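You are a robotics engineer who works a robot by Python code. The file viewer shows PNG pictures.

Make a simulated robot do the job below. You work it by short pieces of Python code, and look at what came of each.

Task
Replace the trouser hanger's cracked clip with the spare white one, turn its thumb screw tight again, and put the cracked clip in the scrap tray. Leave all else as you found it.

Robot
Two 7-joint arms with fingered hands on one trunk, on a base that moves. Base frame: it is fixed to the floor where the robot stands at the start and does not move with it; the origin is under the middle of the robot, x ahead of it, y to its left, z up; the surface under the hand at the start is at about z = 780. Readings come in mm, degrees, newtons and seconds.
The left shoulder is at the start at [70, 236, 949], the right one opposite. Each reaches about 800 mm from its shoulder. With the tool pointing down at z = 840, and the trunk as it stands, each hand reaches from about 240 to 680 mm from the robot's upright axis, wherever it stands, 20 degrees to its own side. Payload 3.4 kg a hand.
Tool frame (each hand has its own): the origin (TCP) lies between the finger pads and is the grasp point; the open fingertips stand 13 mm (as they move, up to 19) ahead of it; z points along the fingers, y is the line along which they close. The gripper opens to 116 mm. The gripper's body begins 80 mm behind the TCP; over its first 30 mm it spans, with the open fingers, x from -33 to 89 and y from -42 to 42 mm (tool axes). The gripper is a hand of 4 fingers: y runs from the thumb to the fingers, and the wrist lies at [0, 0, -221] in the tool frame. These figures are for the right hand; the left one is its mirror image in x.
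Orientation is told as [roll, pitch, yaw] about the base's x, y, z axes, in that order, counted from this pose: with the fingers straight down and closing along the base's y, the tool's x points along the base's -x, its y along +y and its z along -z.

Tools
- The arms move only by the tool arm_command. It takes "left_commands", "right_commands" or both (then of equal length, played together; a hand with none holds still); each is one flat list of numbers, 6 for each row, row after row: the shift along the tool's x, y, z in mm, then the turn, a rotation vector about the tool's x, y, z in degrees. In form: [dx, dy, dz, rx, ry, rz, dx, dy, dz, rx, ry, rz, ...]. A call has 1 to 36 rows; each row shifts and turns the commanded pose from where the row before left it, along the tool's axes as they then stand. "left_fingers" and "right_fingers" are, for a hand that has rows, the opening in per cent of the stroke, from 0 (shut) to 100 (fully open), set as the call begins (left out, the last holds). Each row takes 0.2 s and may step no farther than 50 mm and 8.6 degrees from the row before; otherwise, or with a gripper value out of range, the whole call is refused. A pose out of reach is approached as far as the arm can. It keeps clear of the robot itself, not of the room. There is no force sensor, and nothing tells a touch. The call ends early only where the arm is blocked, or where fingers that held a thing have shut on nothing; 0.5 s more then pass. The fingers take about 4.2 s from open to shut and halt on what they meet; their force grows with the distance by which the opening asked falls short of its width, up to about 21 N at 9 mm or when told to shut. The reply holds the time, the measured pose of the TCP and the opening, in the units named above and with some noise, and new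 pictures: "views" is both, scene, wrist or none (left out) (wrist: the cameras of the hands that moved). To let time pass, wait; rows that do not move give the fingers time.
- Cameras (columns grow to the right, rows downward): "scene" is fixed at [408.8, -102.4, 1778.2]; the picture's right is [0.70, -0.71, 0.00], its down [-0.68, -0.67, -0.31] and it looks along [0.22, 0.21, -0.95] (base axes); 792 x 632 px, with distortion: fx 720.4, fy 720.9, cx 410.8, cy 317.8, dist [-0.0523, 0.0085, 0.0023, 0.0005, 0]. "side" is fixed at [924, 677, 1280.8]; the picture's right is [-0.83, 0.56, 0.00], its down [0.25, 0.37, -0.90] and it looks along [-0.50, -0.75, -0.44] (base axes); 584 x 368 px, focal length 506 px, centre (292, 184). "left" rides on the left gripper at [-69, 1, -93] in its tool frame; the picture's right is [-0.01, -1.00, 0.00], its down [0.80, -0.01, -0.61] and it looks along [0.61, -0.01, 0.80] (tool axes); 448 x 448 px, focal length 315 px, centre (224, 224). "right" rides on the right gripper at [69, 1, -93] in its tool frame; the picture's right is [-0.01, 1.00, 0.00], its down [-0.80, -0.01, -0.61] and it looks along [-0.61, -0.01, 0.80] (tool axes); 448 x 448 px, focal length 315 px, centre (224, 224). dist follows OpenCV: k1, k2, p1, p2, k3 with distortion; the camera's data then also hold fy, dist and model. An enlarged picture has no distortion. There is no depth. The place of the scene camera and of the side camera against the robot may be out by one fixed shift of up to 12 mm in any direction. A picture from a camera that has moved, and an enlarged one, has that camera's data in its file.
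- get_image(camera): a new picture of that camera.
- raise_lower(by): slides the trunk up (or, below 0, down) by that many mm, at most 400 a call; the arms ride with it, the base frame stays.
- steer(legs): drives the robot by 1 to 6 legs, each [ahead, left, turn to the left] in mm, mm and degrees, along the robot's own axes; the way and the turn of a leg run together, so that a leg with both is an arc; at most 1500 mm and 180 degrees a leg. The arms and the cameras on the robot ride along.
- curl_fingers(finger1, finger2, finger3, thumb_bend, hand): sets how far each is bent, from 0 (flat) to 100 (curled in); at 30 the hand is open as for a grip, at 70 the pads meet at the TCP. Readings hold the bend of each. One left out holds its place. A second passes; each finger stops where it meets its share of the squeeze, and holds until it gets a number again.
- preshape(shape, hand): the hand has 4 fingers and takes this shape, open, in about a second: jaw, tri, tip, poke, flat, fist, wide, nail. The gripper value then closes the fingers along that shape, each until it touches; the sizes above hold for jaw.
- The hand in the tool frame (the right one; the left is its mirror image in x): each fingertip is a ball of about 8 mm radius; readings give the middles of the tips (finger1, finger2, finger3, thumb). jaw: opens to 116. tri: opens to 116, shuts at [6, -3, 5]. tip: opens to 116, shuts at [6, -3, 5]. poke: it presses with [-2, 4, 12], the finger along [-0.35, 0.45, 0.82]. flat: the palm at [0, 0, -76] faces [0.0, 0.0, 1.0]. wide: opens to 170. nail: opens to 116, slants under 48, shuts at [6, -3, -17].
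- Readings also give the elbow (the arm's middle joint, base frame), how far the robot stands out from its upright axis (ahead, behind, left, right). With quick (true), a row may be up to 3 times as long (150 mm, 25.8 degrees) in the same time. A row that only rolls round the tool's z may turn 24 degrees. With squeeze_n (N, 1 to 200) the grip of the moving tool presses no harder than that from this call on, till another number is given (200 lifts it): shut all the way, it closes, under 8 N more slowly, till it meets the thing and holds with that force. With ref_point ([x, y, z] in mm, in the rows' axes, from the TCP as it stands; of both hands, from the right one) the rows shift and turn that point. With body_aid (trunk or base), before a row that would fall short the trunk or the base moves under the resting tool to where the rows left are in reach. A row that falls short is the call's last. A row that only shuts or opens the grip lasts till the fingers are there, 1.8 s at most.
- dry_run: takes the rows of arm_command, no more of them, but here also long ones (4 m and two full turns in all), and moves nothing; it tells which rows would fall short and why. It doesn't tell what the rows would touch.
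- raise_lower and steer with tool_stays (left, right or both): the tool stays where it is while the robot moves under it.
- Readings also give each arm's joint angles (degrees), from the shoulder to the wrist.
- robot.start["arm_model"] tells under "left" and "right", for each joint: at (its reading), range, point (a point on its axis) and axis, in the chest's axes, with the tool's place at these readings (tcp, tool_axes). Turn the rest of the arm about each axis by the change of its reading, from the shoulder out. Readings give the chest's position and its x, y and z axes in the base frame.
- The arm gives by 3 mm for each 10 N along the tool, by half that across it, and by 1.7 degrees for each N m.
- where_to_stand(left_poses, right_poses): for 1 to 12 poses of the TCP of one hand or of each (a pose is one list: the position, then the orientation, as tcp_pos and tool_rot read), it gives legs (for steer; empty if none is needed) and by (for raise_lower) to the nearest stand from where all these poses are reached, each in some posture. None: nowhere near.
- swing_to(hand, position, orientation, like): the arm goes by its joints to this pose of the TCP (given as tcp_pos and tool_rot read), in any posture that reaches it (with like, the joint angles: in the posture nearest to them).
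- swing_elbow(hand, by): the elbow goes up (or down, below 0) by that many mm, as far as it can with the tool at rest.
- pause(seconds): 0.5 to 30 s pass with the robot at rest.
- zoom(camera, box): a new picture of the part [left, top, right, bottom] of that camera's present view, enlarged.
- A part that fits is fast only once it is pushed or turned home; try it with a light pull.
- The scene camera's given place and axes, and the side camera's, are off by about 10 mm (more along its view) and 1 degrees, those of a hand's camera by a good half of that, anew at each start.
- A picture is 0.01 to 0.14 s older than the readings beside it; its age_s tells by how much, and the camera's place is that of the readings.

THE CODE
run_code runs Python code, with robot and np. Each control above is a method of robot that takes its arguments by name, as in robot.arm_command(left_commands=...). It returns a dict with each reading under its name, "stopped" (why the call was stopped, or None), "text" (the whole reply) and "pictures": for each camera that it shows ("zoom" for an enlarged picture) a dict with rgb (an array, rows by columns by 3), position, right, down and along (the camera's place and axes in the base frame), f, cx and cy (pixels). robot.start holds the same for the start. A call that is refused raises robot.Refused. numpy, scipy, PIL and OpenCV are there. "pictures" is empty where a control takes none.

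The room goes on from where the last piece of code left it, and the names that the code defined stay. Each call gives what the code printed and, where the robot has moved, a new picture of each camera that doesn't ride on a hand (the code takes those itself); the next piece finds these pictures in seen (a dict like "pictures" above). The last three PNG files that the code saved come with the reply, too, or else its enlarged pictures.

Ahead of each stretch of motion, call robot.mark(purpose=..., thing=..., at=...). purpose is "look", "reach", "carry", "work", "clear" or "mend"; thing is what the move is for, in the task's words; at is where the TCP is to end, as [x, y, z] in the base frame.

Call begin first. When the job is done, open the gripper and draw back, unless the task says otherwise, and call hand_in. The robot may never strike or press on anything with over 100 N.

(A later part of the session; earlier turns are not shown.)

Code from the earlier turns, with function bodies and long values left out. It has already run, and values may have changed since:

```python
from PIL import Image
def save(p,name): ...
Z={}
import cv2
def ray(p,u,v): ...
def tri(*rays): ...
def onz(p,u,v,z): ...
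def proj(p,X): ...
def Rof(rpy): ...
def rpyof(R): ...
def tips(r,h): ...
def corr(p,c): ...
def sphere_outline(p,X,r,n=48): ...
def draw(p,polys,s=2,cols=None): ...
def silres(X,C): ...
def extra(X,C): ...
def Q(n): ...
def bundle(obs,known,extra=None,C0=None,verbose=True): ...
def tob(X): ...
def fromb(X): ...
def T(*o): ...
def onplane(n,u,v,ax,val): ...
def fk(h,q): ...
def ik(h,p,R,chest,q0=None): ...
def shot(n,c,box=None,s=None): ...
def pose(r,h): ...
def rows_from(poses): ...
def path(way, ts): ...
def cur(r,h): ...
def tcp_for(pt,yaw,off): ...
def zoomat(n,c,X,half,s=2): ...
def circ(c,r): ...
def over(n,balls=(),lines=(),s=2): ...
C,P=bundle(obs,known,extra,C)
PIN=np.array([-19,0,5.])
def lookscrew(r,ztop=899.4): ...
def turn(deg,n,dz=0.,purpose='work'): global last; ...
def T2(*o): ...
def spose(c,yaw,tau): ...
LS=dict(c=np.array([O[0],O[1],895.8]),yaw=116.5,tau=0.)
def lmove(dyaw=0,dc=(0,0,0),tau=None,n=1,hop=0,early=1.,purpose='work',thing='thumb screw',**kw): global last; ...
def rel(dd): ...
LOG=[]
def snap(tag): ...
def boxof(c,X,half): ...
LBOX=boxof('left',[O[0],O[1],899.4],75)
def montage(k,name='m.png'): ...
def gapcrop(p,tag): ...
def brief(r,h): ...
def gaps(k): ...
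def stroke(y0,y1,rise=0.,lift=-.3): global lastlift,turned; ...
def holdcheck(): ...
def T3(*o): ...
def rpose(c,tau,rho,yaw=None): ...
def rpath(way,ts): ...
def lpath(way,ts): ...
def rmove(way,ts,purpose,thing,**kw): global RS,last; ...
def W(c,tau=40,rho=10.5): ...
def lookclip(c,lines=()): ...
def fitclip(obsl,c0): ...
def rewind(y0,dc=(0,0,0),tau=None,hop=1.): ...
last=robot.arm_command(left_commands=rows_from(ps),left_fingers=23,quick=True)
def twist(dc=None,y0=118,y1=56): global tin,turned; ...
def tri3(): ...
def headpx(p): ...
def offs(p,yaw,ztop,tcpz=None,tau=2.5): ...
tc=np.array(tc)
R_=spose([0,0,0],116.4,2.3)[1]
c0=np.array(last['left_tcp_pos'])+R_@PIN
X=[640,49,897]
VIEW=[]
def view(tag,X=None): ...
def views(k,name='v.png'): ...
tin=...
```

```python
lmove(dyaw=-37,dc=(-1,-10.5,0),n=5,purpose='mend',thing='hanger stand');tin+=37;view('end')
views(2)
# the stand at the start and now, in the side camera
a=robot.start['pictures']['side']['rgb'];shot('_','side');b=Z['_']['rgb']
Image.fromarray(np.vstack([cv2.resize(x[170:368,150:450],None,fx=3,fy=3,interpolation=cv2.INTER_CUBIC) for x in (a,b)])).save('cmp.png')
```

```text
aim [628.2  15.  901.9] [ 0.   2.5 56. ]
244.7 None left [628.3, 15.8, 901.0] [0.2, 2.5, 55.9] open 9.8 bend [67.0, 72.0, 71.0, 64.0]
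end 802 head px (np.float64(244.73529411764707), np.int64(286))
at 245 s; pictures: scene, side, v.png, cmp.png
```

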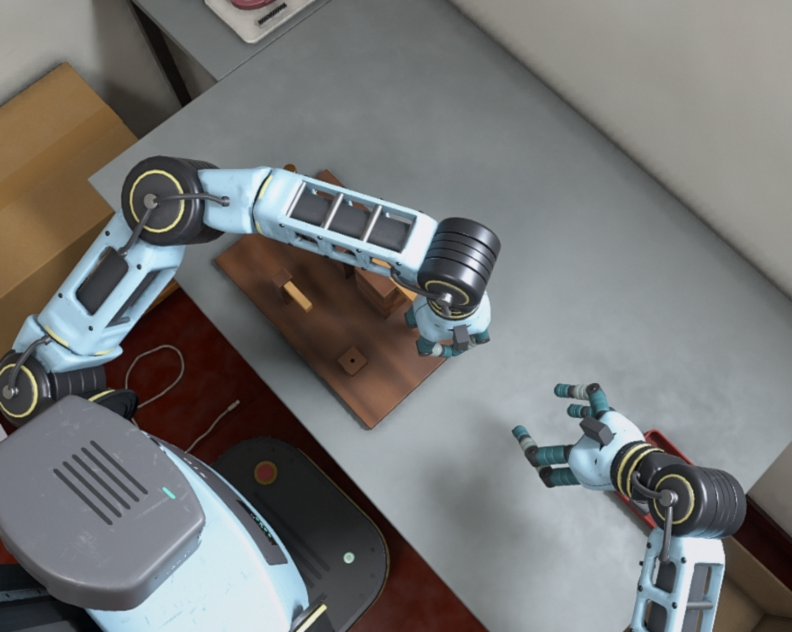

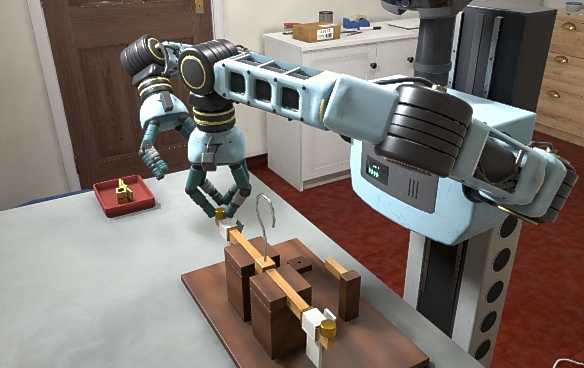

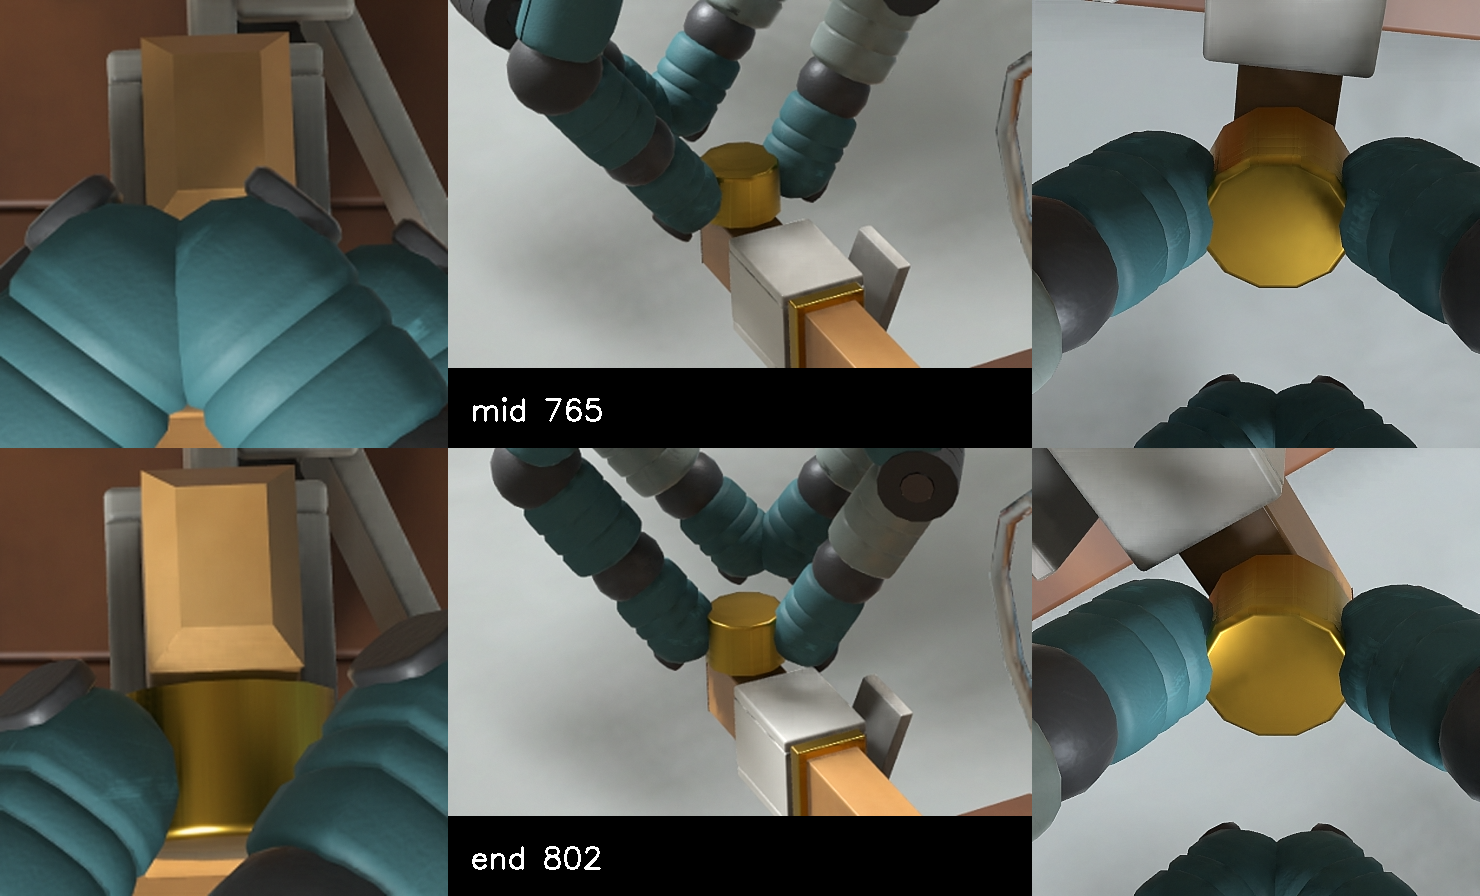

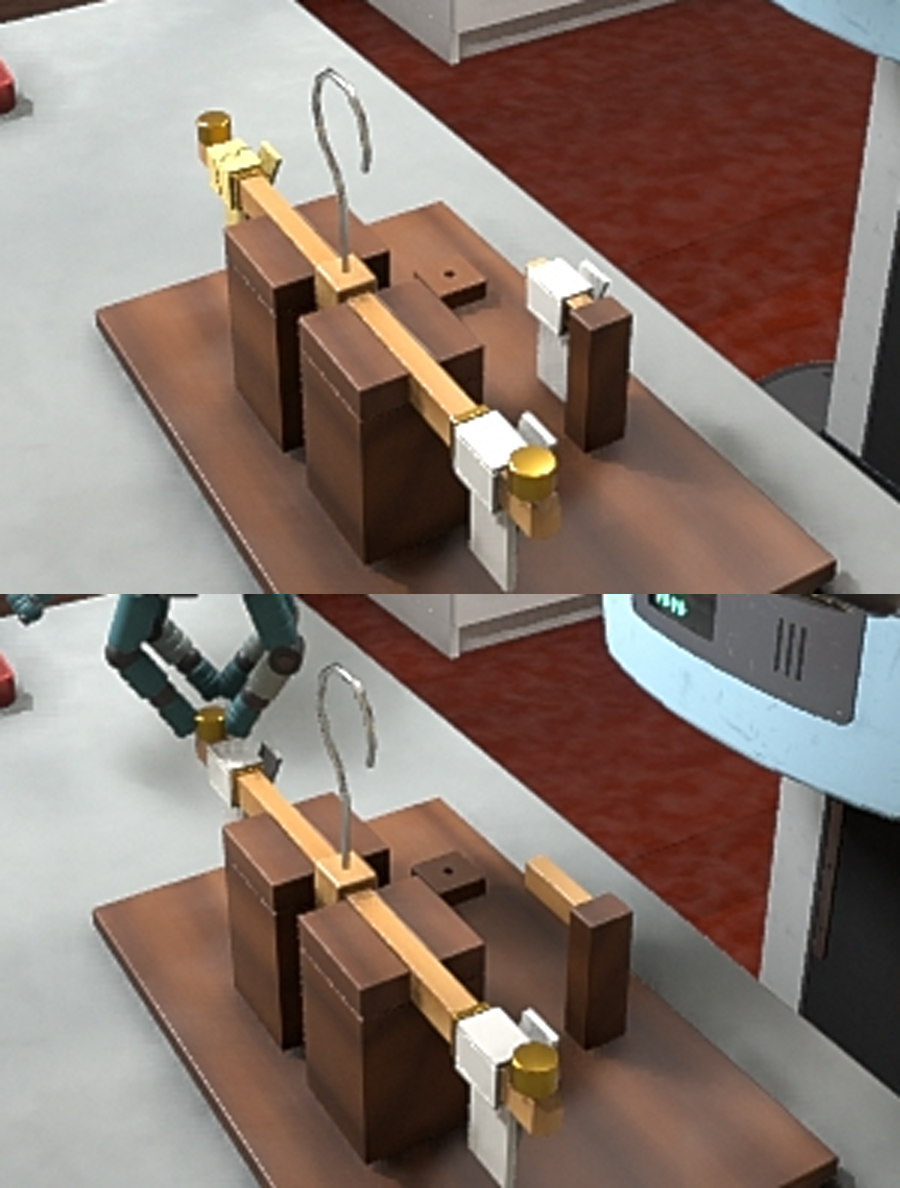

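```python
COMP=np.array([0.2,-0.9,0.])
def regrip(dc,y0=117):
    lmove(left_fingers=23,purpose='reach')
    lmove(dyaw=y0-LS['yaw'],dc=dc,n=max(2,int(np.ceil(abs(y0-LS['yaw'])/16))),quick=True,purpose='reach')
    for k in range(2):
        shot('Lv','left',LBOX);u,vb=headpx(Z['Lv']);print('open px',u,vb)
        e=np.array([(vb-282)/7.9,-(u-237)/8.9,0])
        if abs(e[0])<1.2 and abs(e[1])<1.7: break
        assert np.linalg.norm(e)<8
        lmove(dc=Rof([0,0,y0])@e,purpose='reach')
    lmove(left_fingers=0);view('shut')
def turn(a):
    global tin
    u,vb=headpx(Z['Lv']);assert abs(vb-284)<16,(u,vb)
    r=lmove(dyaw=-a,dc=COMP*a/60,n=int(np.ceil(a/8.5)));tin+=a;view('turn');assert r['stopped'] is None
regrip((0.2,0.6,0));turn(57)
views(2)
```

```text
aim [628.2  15.  901.9] [ 0.   2.5 56. ]
246.0 None left [627.1, 16.0, 902.6] [0.2, 2.5, 56.2] open 26.5 bend [61.0, 61.0, 61.0, 61.0]
aim [647.4  14.4 901.9] [  0.    2.5 117. ]
247.4 None left [644.8, 14.5, 900.4] [0.3, 2.5, 117.0] open 26.7 bend [61.0, 61.0, 61.0, 61.0]
open px 242.8235294117647 289
aim [647.4  14.4 901.9] [  0.    2.5 117. ]
249.1 None left [644.7, 14.4, 900.3] [0.3, 2.3, 116.8] open 12.3 bend [67.0, 72.0, 72.0, 64.0]
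shut 802 head px (np.float64(244.05882352941177), np.int64(293))
aim [629.7  14.  901.9] [ 0.   2.5 60. ]
251.0 None left [629.2, 16.3, 901.3] [0.1, 2.3, 59.8] open 12.2 bend [67.0, 72.0, 72.0, 64.0]
turn 859 head px (np.float64(243.85294117647058), np.int64(291))
at 251 s; pictures: scene, side, v.png
```

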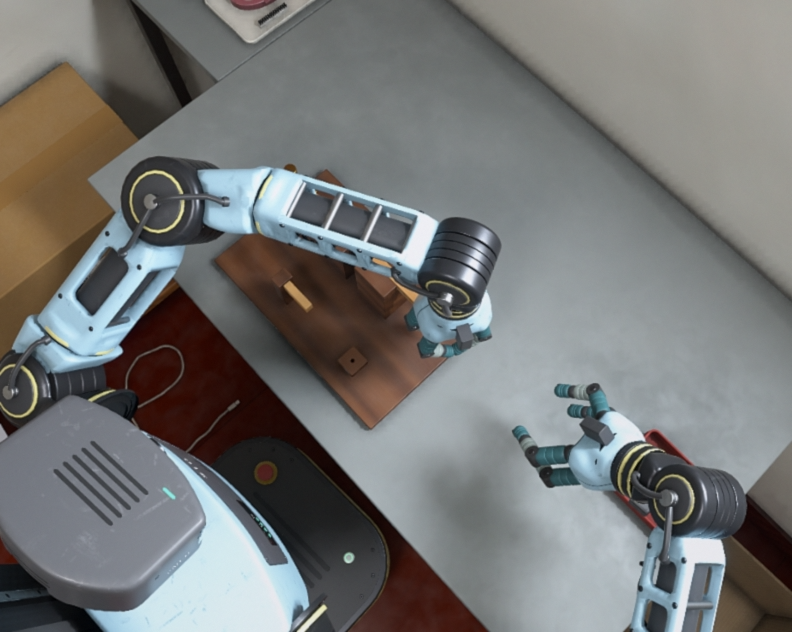

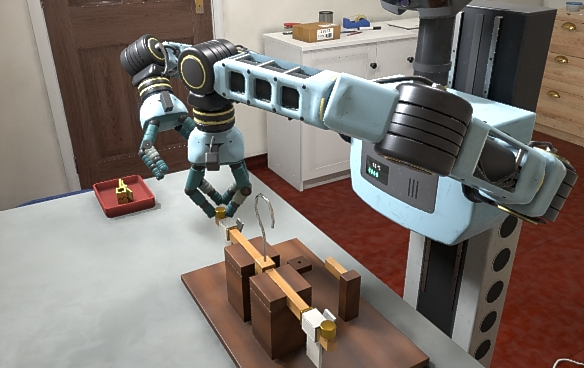

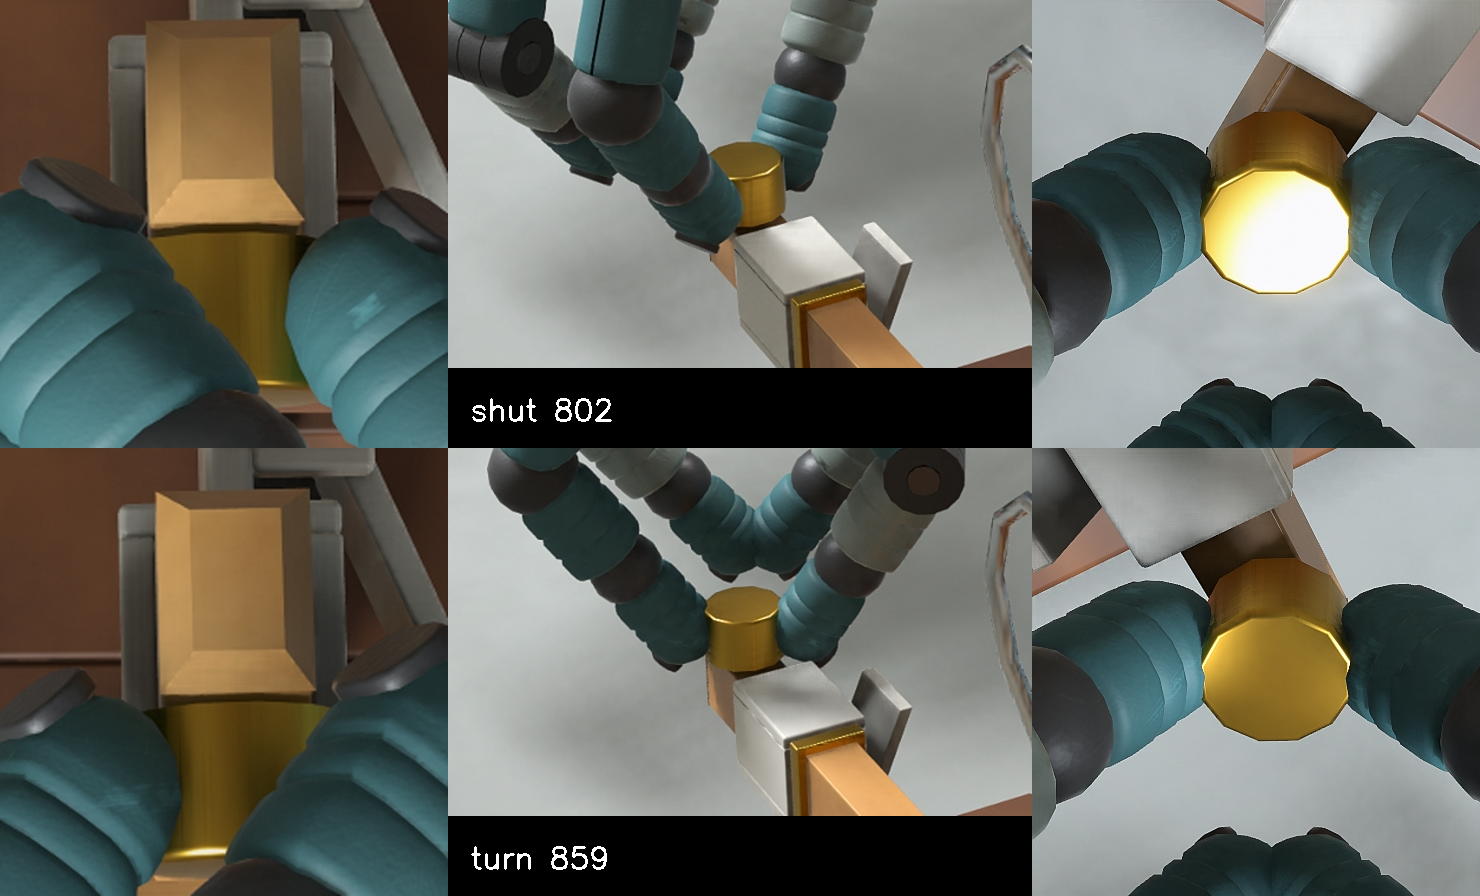

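```python
from scipy.optimize import least_squares
def facet(p):
    im=cv2.GaussianBlur(p['rgb'].astype(np.float32),(0,0),.8);u,vb=headpx(p);pts=[]
    s=(im[...,0]-im[...,2])/(im[...,0]+im[...,2]+1)
    from scipy.ndimage import map_coordinates
    for a in np.radians(np.arange(-58,58.1,1)):
        rr=np.arange(85,50,-.2);U=u+rr*np.sin(a);V=vb-64+rr*np.cos(a)*.885
        f=map_coordinates(s,[V,U],order=1);k=np.argmax(f>.22)
        if f[k]>.22: pts.append((U[k],V[k]/.885))
    pts=np.array(pts)
    def res(x):
        d=pts-x[:2];a=np.degrees(np.arctan2(d[:,0],d[:,1]));b=(a-x[3]+15)%30-15
        return np.hypot(*d.T)*np.cos(np.radians(b))-x[2]
    best=min((least_squares(res,[u,(vb-64)/.885,71,a0],loss='soft_l1',f_scale=.5) for a0 in range(0,30,5)),key=lambda r:r.cost)
    return round(best.x[3]%30,1),round(best.cost,1)
for v in VIEW: print(v[0],v[1],facet(v[4]))
COMP=np.array([0.2,-1.2,-.8])
regrip((0.5,0.6,-.1));turn(29)
for v in VIEW[-2:]: print(v[0],v[1],facet(v[4]))
d=(facet(VIEW[-1][4])[0]-facet(VIEW[-2][4])[0]+15)%30-15
if abs(d)<2 and abs(headpx(VIEW[-1][4])[1]-headpx(VIEW[-2][4])[1])<5: turn(28);print(facet(VIEW[-1][4]))
views(3)
```

```text
shut 740 (np.float64(29.9), np.float64(6.2))
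mid 765 (np.float64(30.0), np.float64(7.8))
end 802 (np.float64(29.7), np.float64(9.8))
shut 802 (np.float64(0.4), np.float64(7.4))
turn 859 (np.float64(1.3), np.float64(9.1))
aim [629.7  14.  901.9] [ 0.   2.5 60. ]
252.4 None left [629.2, 16.2, 901.4] [0.0, 2.3, 60.0] open 27.0 bend [61.0, 61.0, 61.0, 61.0]
aim [648.1  14.2 901.8] [  0.    2.5 117. ]
253.8 None left [646.3, 16.4, 900.9] [-0.1, 2.4, 117.1] open 27.4 bend [61.0, 61.0, 61.0, 61.0]
open px 231.52941176470588 290
aim [648.1  14.2 901.8] [  0.    2.5 117. ]
256.0 None left [646.8, 16.2, 898.8] [-0.1, 2.4, 116.9] open 9.4 bend [65.0, 71.0, 72.0, 65.0]
shut 859 head px (np.float64(226.05882352941177), np.int64(294))
aim [639.   11.5 901.4] [ 0.   2.5 88. ]
257.3 None left [638.4, 13.1, 900.0] [0.0, 2.3, 87.7] open 9.4 bend [65.0, 71.0, 72.0, 65.0]
turn 888 head px (np.float64(226.26470588235293), np.int64(291))
shut 859 (np.float64(4.9), np.float64(8.9))
turn 888 (np.float64(6.2), np.float64(10.2))
aim [630.3  13.5 901. ] [ 0.   2.5 60. ]
258.6 None left [629.5, 13.9, 900.8] [0.1, 2.2, 60.0] open 9.4 bend [65.0, 71.0, 72.0, 65.0]
turn 916 head px (np.float64(226.38235294117646), np.int64(292))
(np.float64(6.8), np.float64(11.4))
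at 259 s; pictures: scene, side, v.png
```

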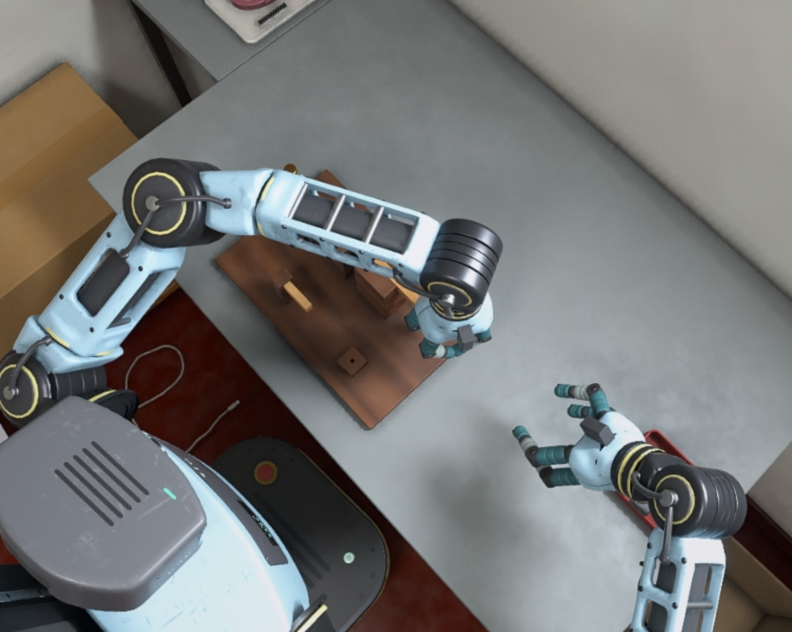

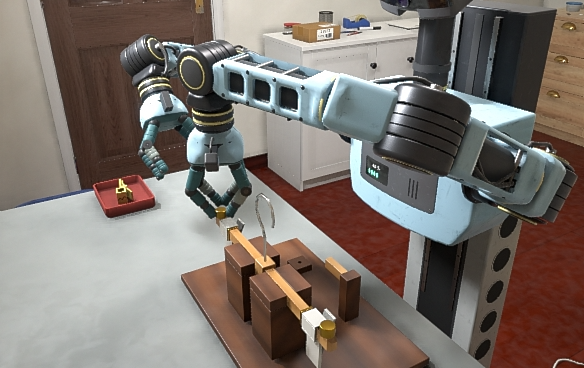

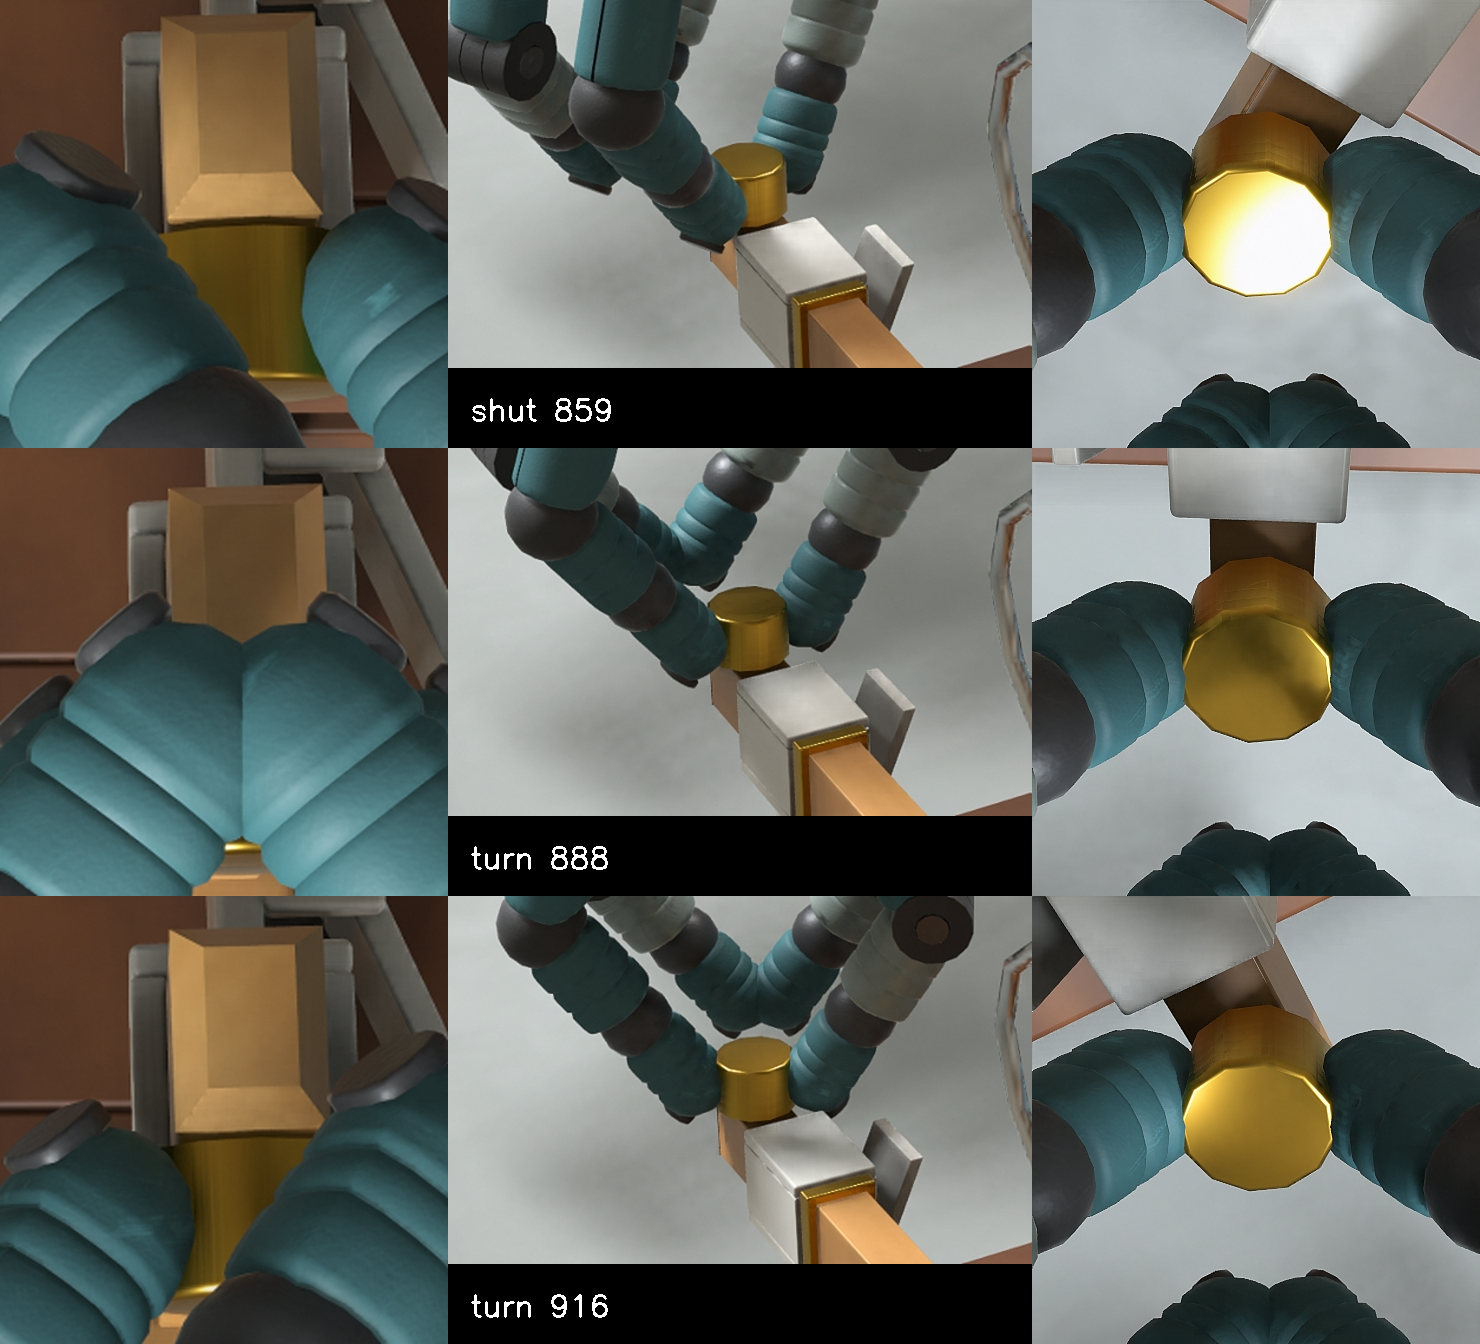

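```python
def slip():
    d=(facet(VIEW[-1][4])[0]-facet(VIEW[-2][4])[0]+5)%30-5
    dv=headpx(VIEW[-1][4])[1]-headpx(VIEW[-2][4])[1];print('  slip',round(d,1),'dv',dv);return abs(d)>2.5 or abs(dv)>5
COMP=np.array([0.5,-0.8,-.8])
regrip((0.3,0.5,1.2))
for k in range(3):
    turn(19)
    if slip(): break
views(k+2)
```

```text
aim [630.3  13.5 901. ] [ 0.   2.5 60. ]
259.9 None left [629.2, 14.2, 901.0] [0.1, 2.1, 60.1] open 27.1 bend [61.0, 61.0, 61.0, 60.0]
aim [648.5  13.5 902.2] [  0.    2.5 117. ]
261.5 None left [648.1, 15.8, 902.0] [-0.1, 2.4, 116.9] open 27.1 bend [61.0, 61.0, 61.0, 60.0]
open px 218.5 270
aim [646.   13.9 902.2] [  0.    2.5 117. ]
262.2 None left [646.8, 15.0, 901.8] [-0.1, 2.4, 116.8] open 27.1 bend [61.0, 61.0, 61.0, 60.0]
open px 237.2058823529412 273
aim [646.   13.9 902.2] [  0.    2.5 117. ]
264.0 None left [645.2, 15.5, 901.6] [-0.1, 2.4, 116.8] open 8.9 bend [66.0, 72.0, 71.0, 65.0]
shut 916 head px (np.float64(237.02941176470588), np.int64(284))
aim [640.3  11.8 902. ] [-0.   2.5 98. ]
265.1 None left [639.4, 13.8, 901.7] [0.0, 2.2, 97.8] open 8.9 bend [66.0, 72.0, 71.0, 65.0]
turn 935 head px (np.float64(237.7941176470588), np.int64(284))
  slip 0.3 dv 0
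aim [634.2  11.7 901.7] [ 0.   2.5 79. ]
266.2 None left [634.4, 13.4, 901.9] [-0.1, 2.8, 79.0] open 8.9 bend [66.0, 72.0, 71.0, 65.0]
turn 954 head px (np.float64(237.47058823529412), np.int64(282))
  slip 0.8 dv -2
aim [628.6  13.6 901.4] [ 0.   2.5 60. ]
267.2 None left [627.8, 14.8, 901.7] [0.1, 2.6, 59.9] open 9.0 bend [66.0, 72.0, 71.0, 65.0]
turn 973 head px (np.float64(236.76470588235293), np.int64(282))
  slip -0.6 dv 0
at 267 s; pictures: scene, side, v.png
```

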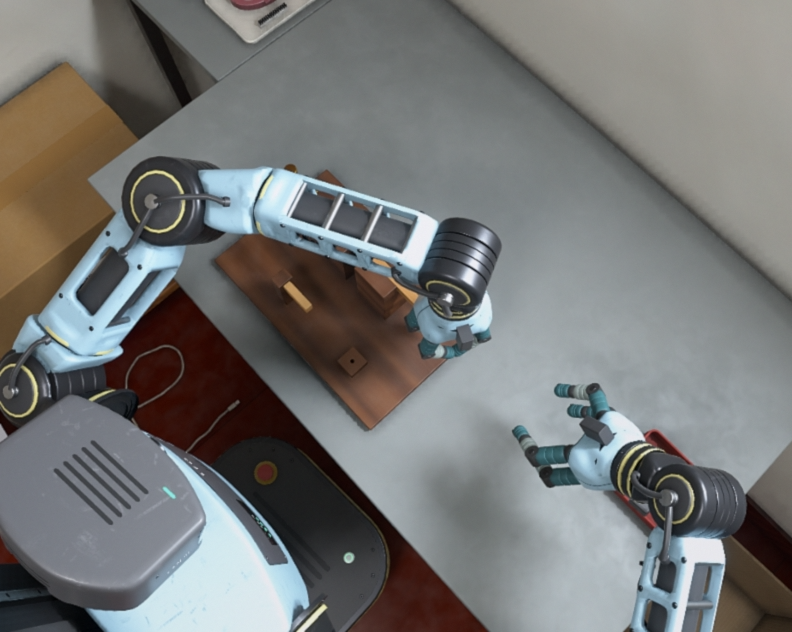

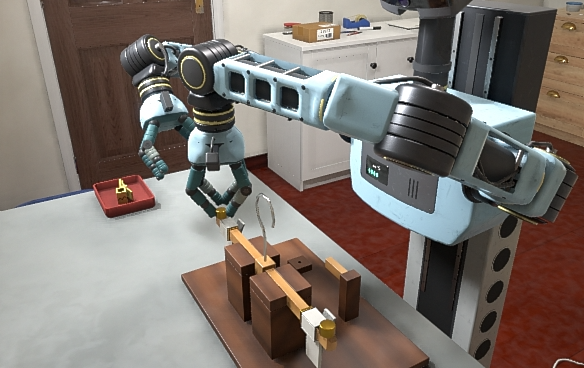

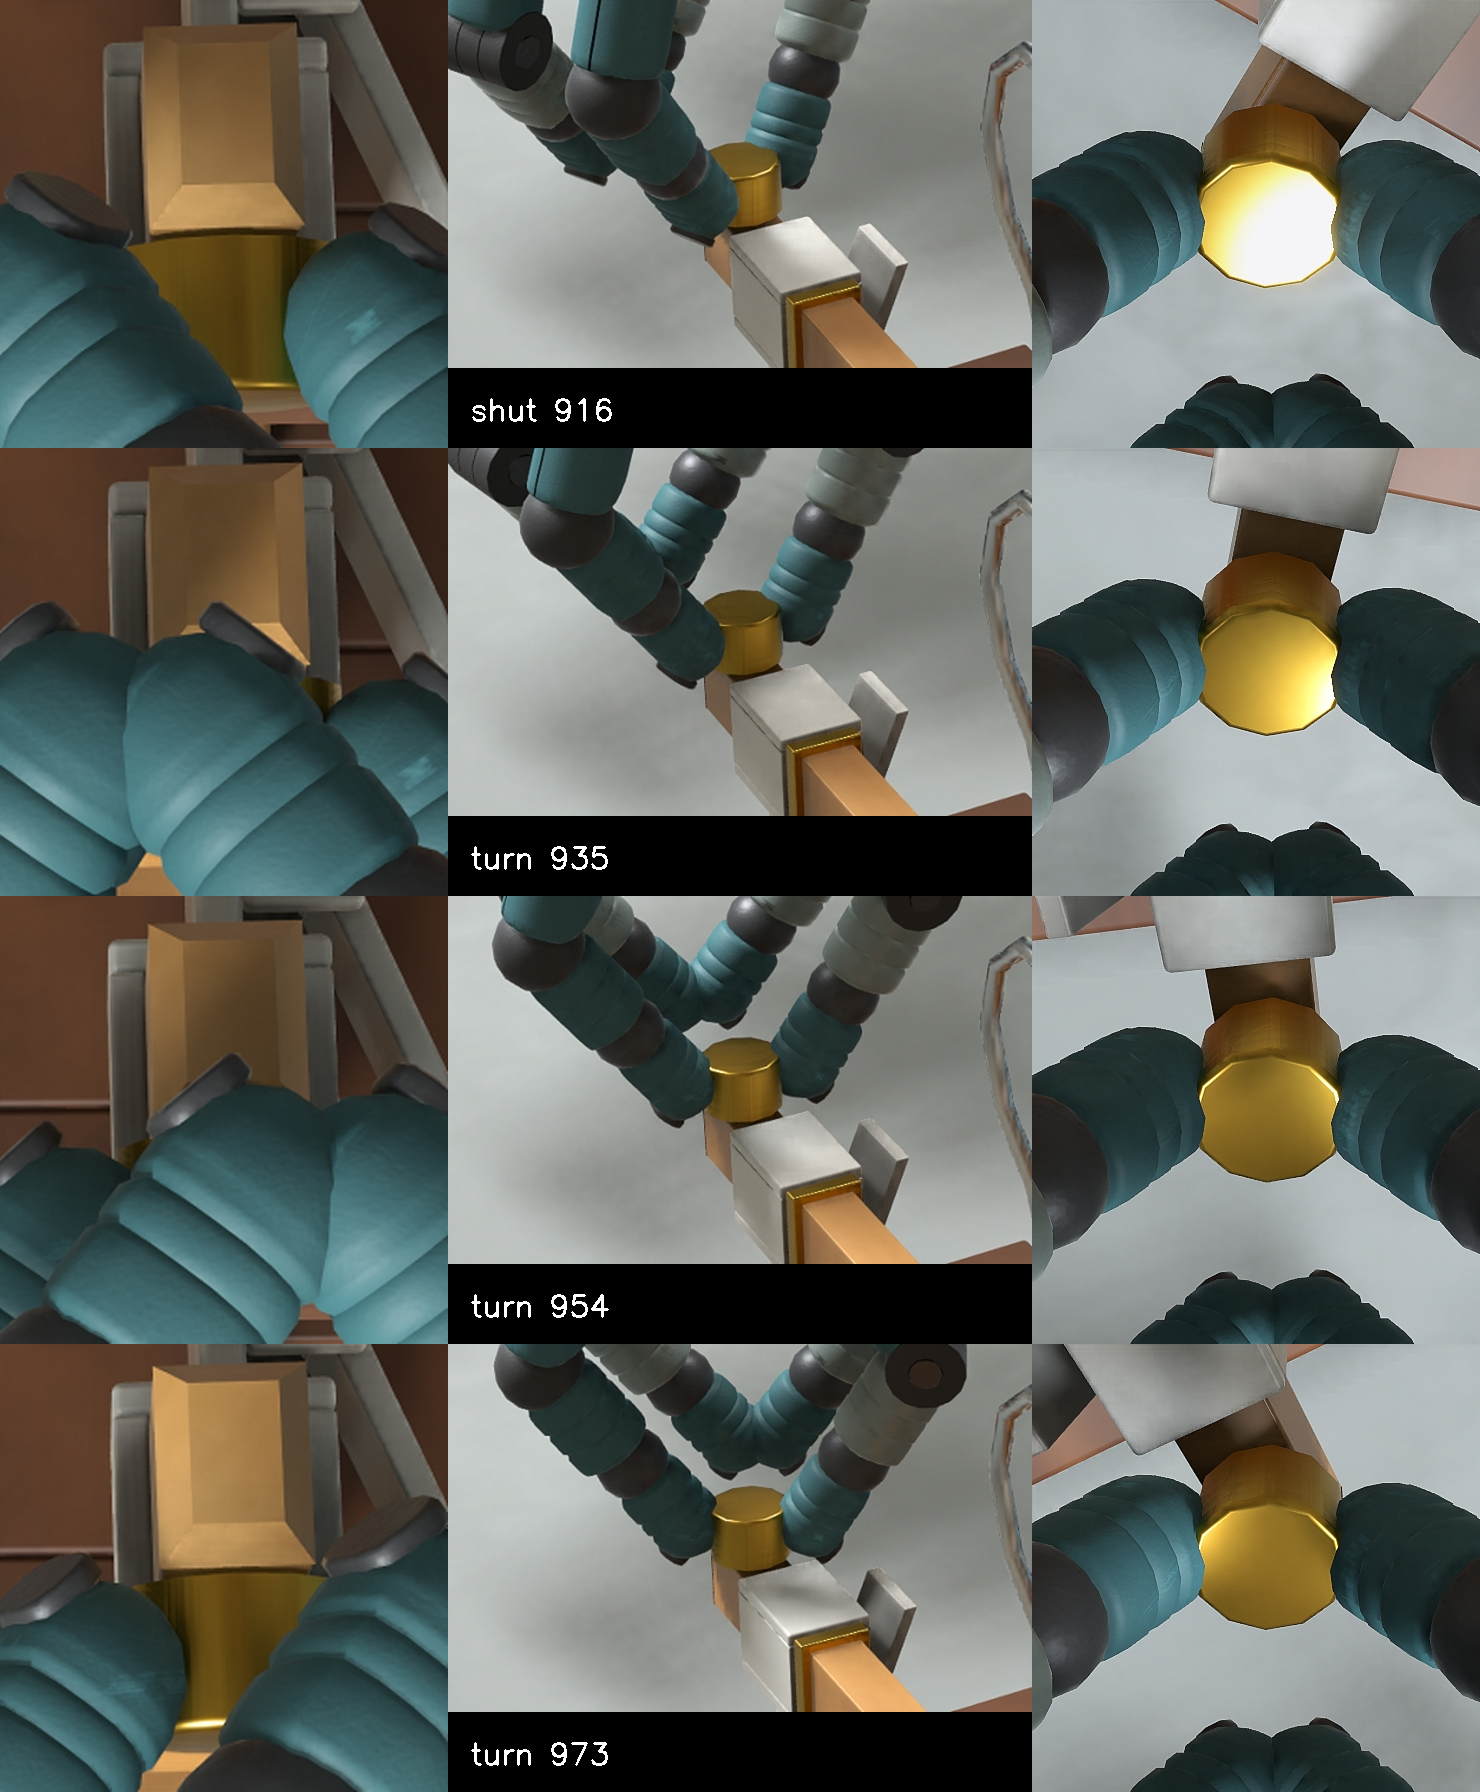

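```python
regrip((-0.6,0.9,0.4))
for k in range(3):
    turn(19)
    if slip(): break
views(k+2)
```

```text
aim [628.6  13.6 901.4] [ 0.   2.5 60. ]
268.3 None left [627.0, 12.7, 902.6] [0.1, 2.7, 60.1] open 28.3 bend [61.0, 61.0, 61.0, 60.0]
aim [645.9  14.1 901.8] [  0.    2.5 117. ]
269.7 None left [645.2, 15.0, 899.6] [0.1, 2.5, 117.1] open 28.4 bend [61.0, 61.0, 61.0, 60.0]
open px 240.8235294117647 288
aim [645.9  14.1 901.8] [  0.    2.5 117. ]
271.7 None left [644.9, 15.1, 899.2] [0.2, 2.4, 117.0] open 11.9 bend [67.0, 71.0, 72.0, 64.0]
shut 973 head px (np.float64(247.7941176470588), np.int64(297))
aim [640.1  11.9 901.6] [-0.   2.5 98. ]
272.8 None left [638.2, 12.4, 900.2] [0.2, 2.4, 97.9] open 11.8 bend [67.0, 71.0, 72.0, 64.0]
turn 992 head px (np.float64(248.52941176470588), np.int64(296))
  slip 0.7 dv -1
aim [634.1  11.9 901.3] [ 0.   2.5 79. ]
273.9 None left [634.1, 11.5, 899.7] [0.1, 2.6, 79.0] open 11.8 bend [67.0, 71.0, 72.0, 64.0]
turn 1011 head px (np.float64(247.58823529411765), np.int64(296))
  slip -0.3 dv 0
aim [628.5  13.8 901.1] [ 0.   2.5 60. ]
275.0 None left [629.8, 13.0, 900.1] [0.2, 2.4, 59.9] open 11.8 bend [67.0, 71.0, 72.0, 64.0]
turn 1030 head px (np.float64(247.05882352941177), np.int64(296))
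  slip -0.5 dv 0
at 275 s; pictures: scene, side, v.png
```

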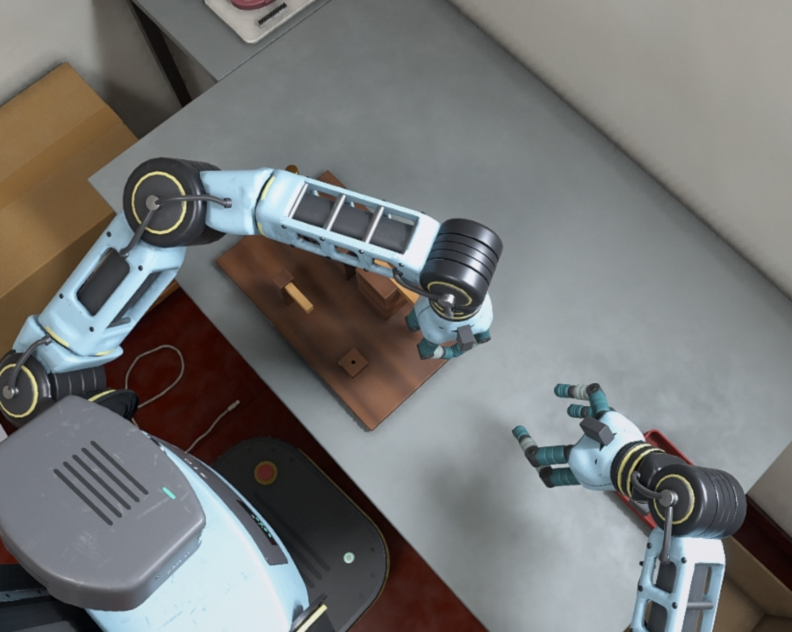

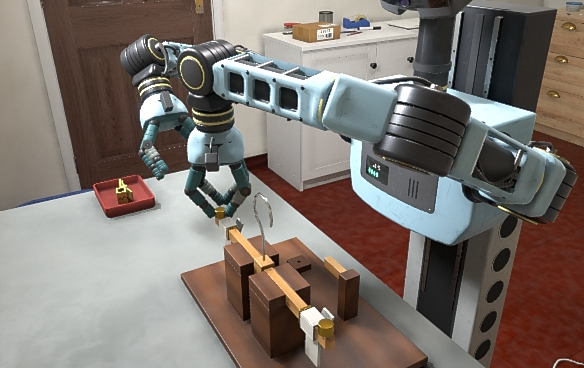

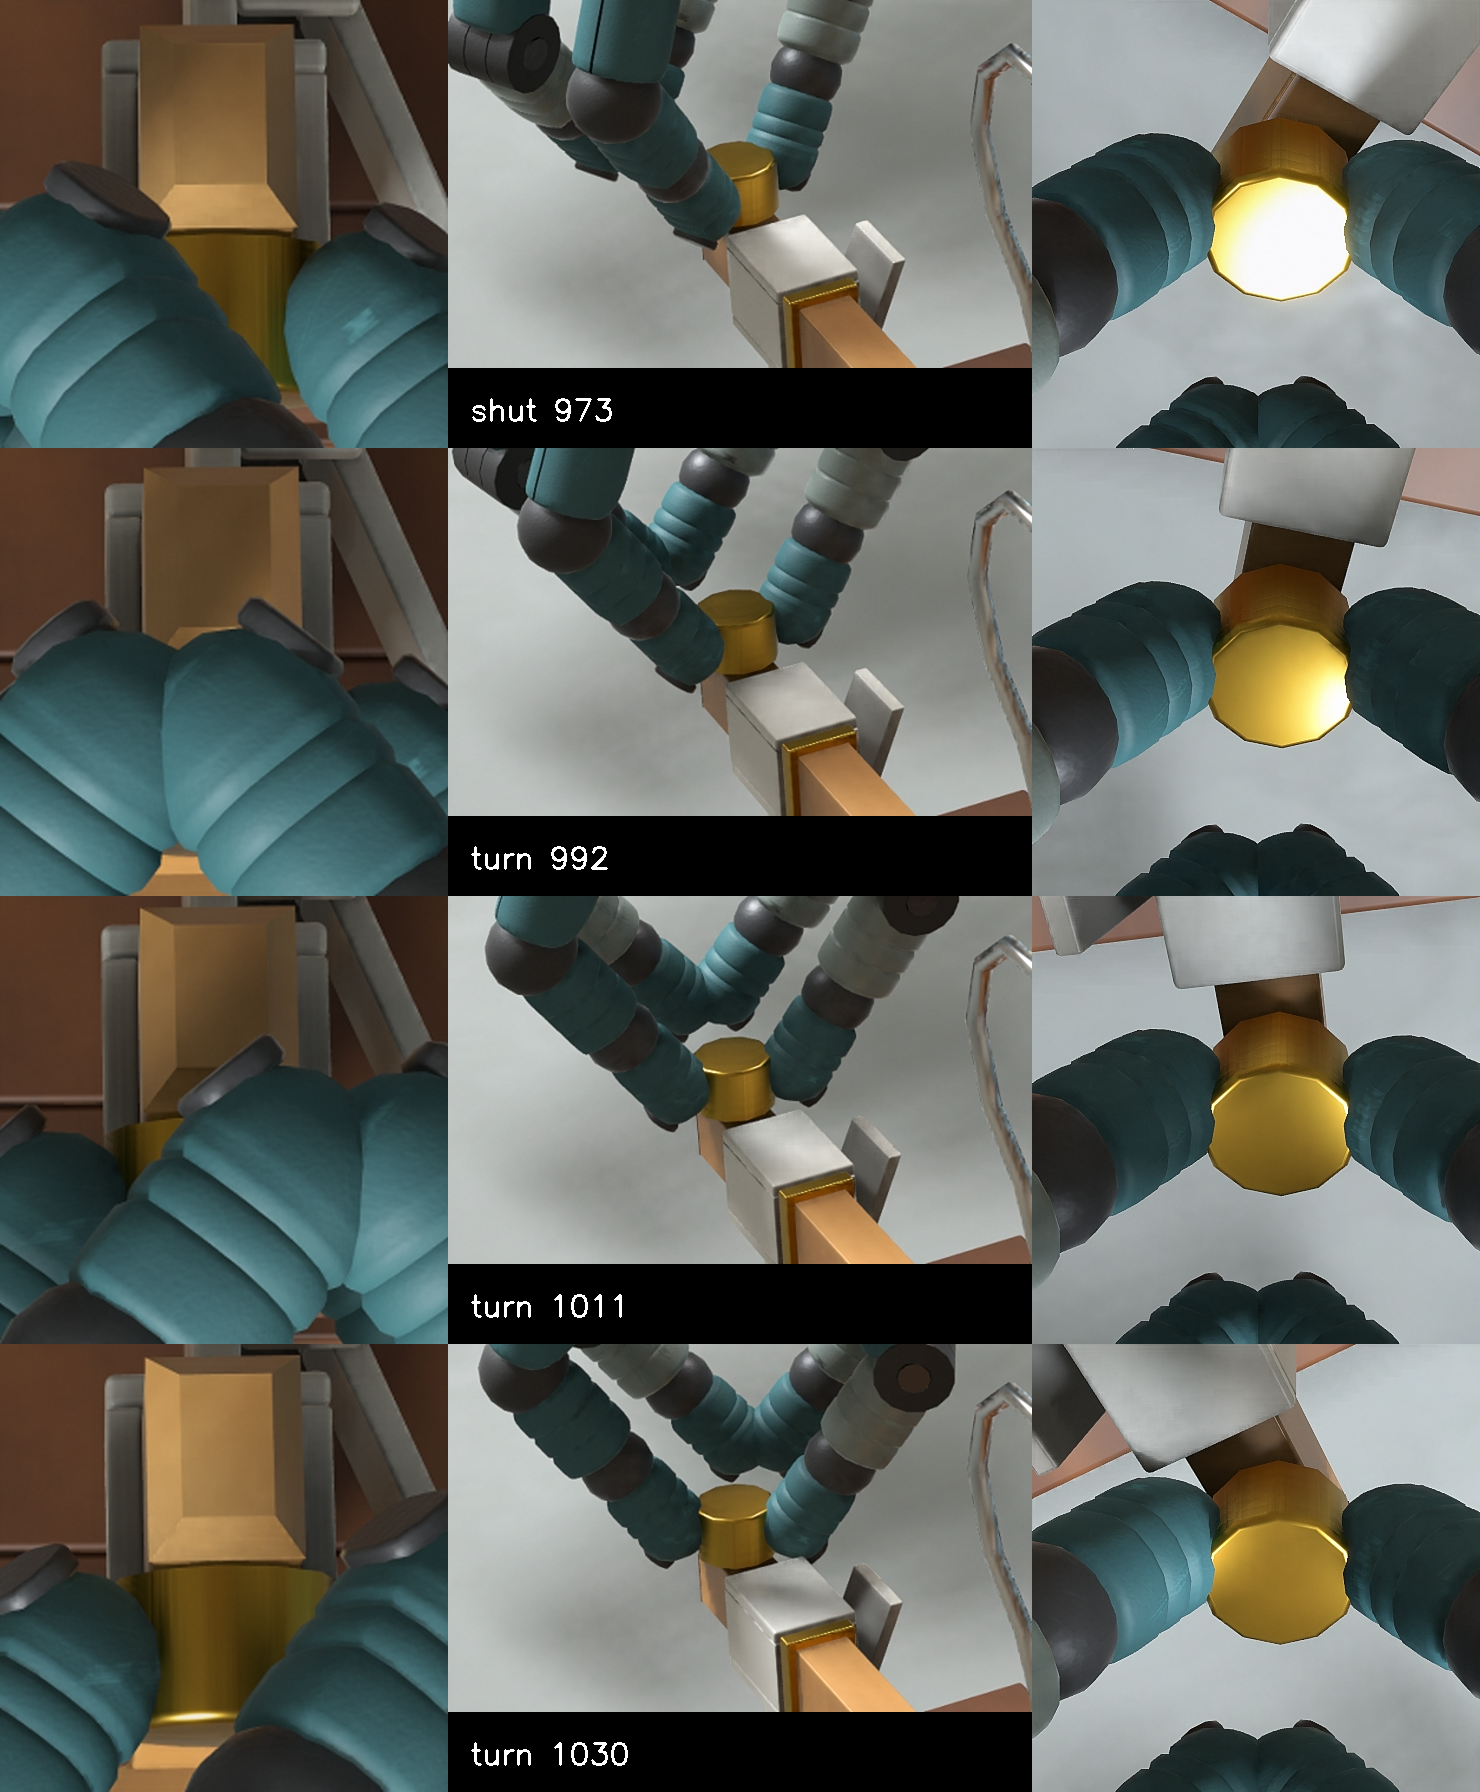

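```python
regrip((0.5,-1.5,0.5))
for k in range(3):
    turn(19)
    if slip(): break
views(k+2)
```

```text
aim [628.5  13.8 901.1] [ 0.   2.5 60. ]
276.3 None left [629.7, 12.6, 900.3] [0.2, 2.3, 60.0] open 26.1 bend [61.0, 61.0, 61.0, 61.0]
aim [646.9  11.8 901.6] [  0.    2.5 117. ]
277.7 None left [648.8, 12.2, 900.7] [0.2, 2.3, 116.9] open 26.2 bend [61.0, 61.0, 61.0, 61.0]
open px 224.35294117647058 280
aim [646.9  11.8 901.6] [  0.    2.5 117. ]
279.6 None left [648.7, 12.2, 900.5] [0.2, 2.3, 116.8] open 8.1 bend [65.0, 72.0, 71.0, 66.0]
shut 1030 head px (np.float64(229.2941176470588), np.int64(286))
aim [641.1   9.7 901.3] [-0.   2.5 98. ]
280.7 None left [641.1, 11.2, 899.2] [0.2, 2.5, 98.0] open 8.1 bend [65.0, 72.0, 71.0, 66.0]
turn 1049 head px (np.float64(229.52941176470588), np.int64(286))
  slip 0.0 dv 0
aim [635.1   9.6 901.1] [ 0.   2.5 79. ]
281.8 None left [633.9, 9.8, 899.6] [0.4, 2.4, 79.1] open 8.1 bend [65.0, 72.0, 71.0, 66.0]
turn 1068 head px (np.float64(229.2058823529412), np.int64(285))
  slip 0.2 dv -1
aim [629.4  11.5 900.8] [ 0.   2.5 60. ]
282.9 None left [628.9, 11.6, 900.0] [0.3, 2.5, 60.0] open 8.1 bend [65.0, 72.0, 71.0, 66.0]
turn 1087 head px (np.float64(229.61764705882354), np.int64(286))
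  slip -0.8 dv 1
at 283 s; pictures: scene, side, v.png
```

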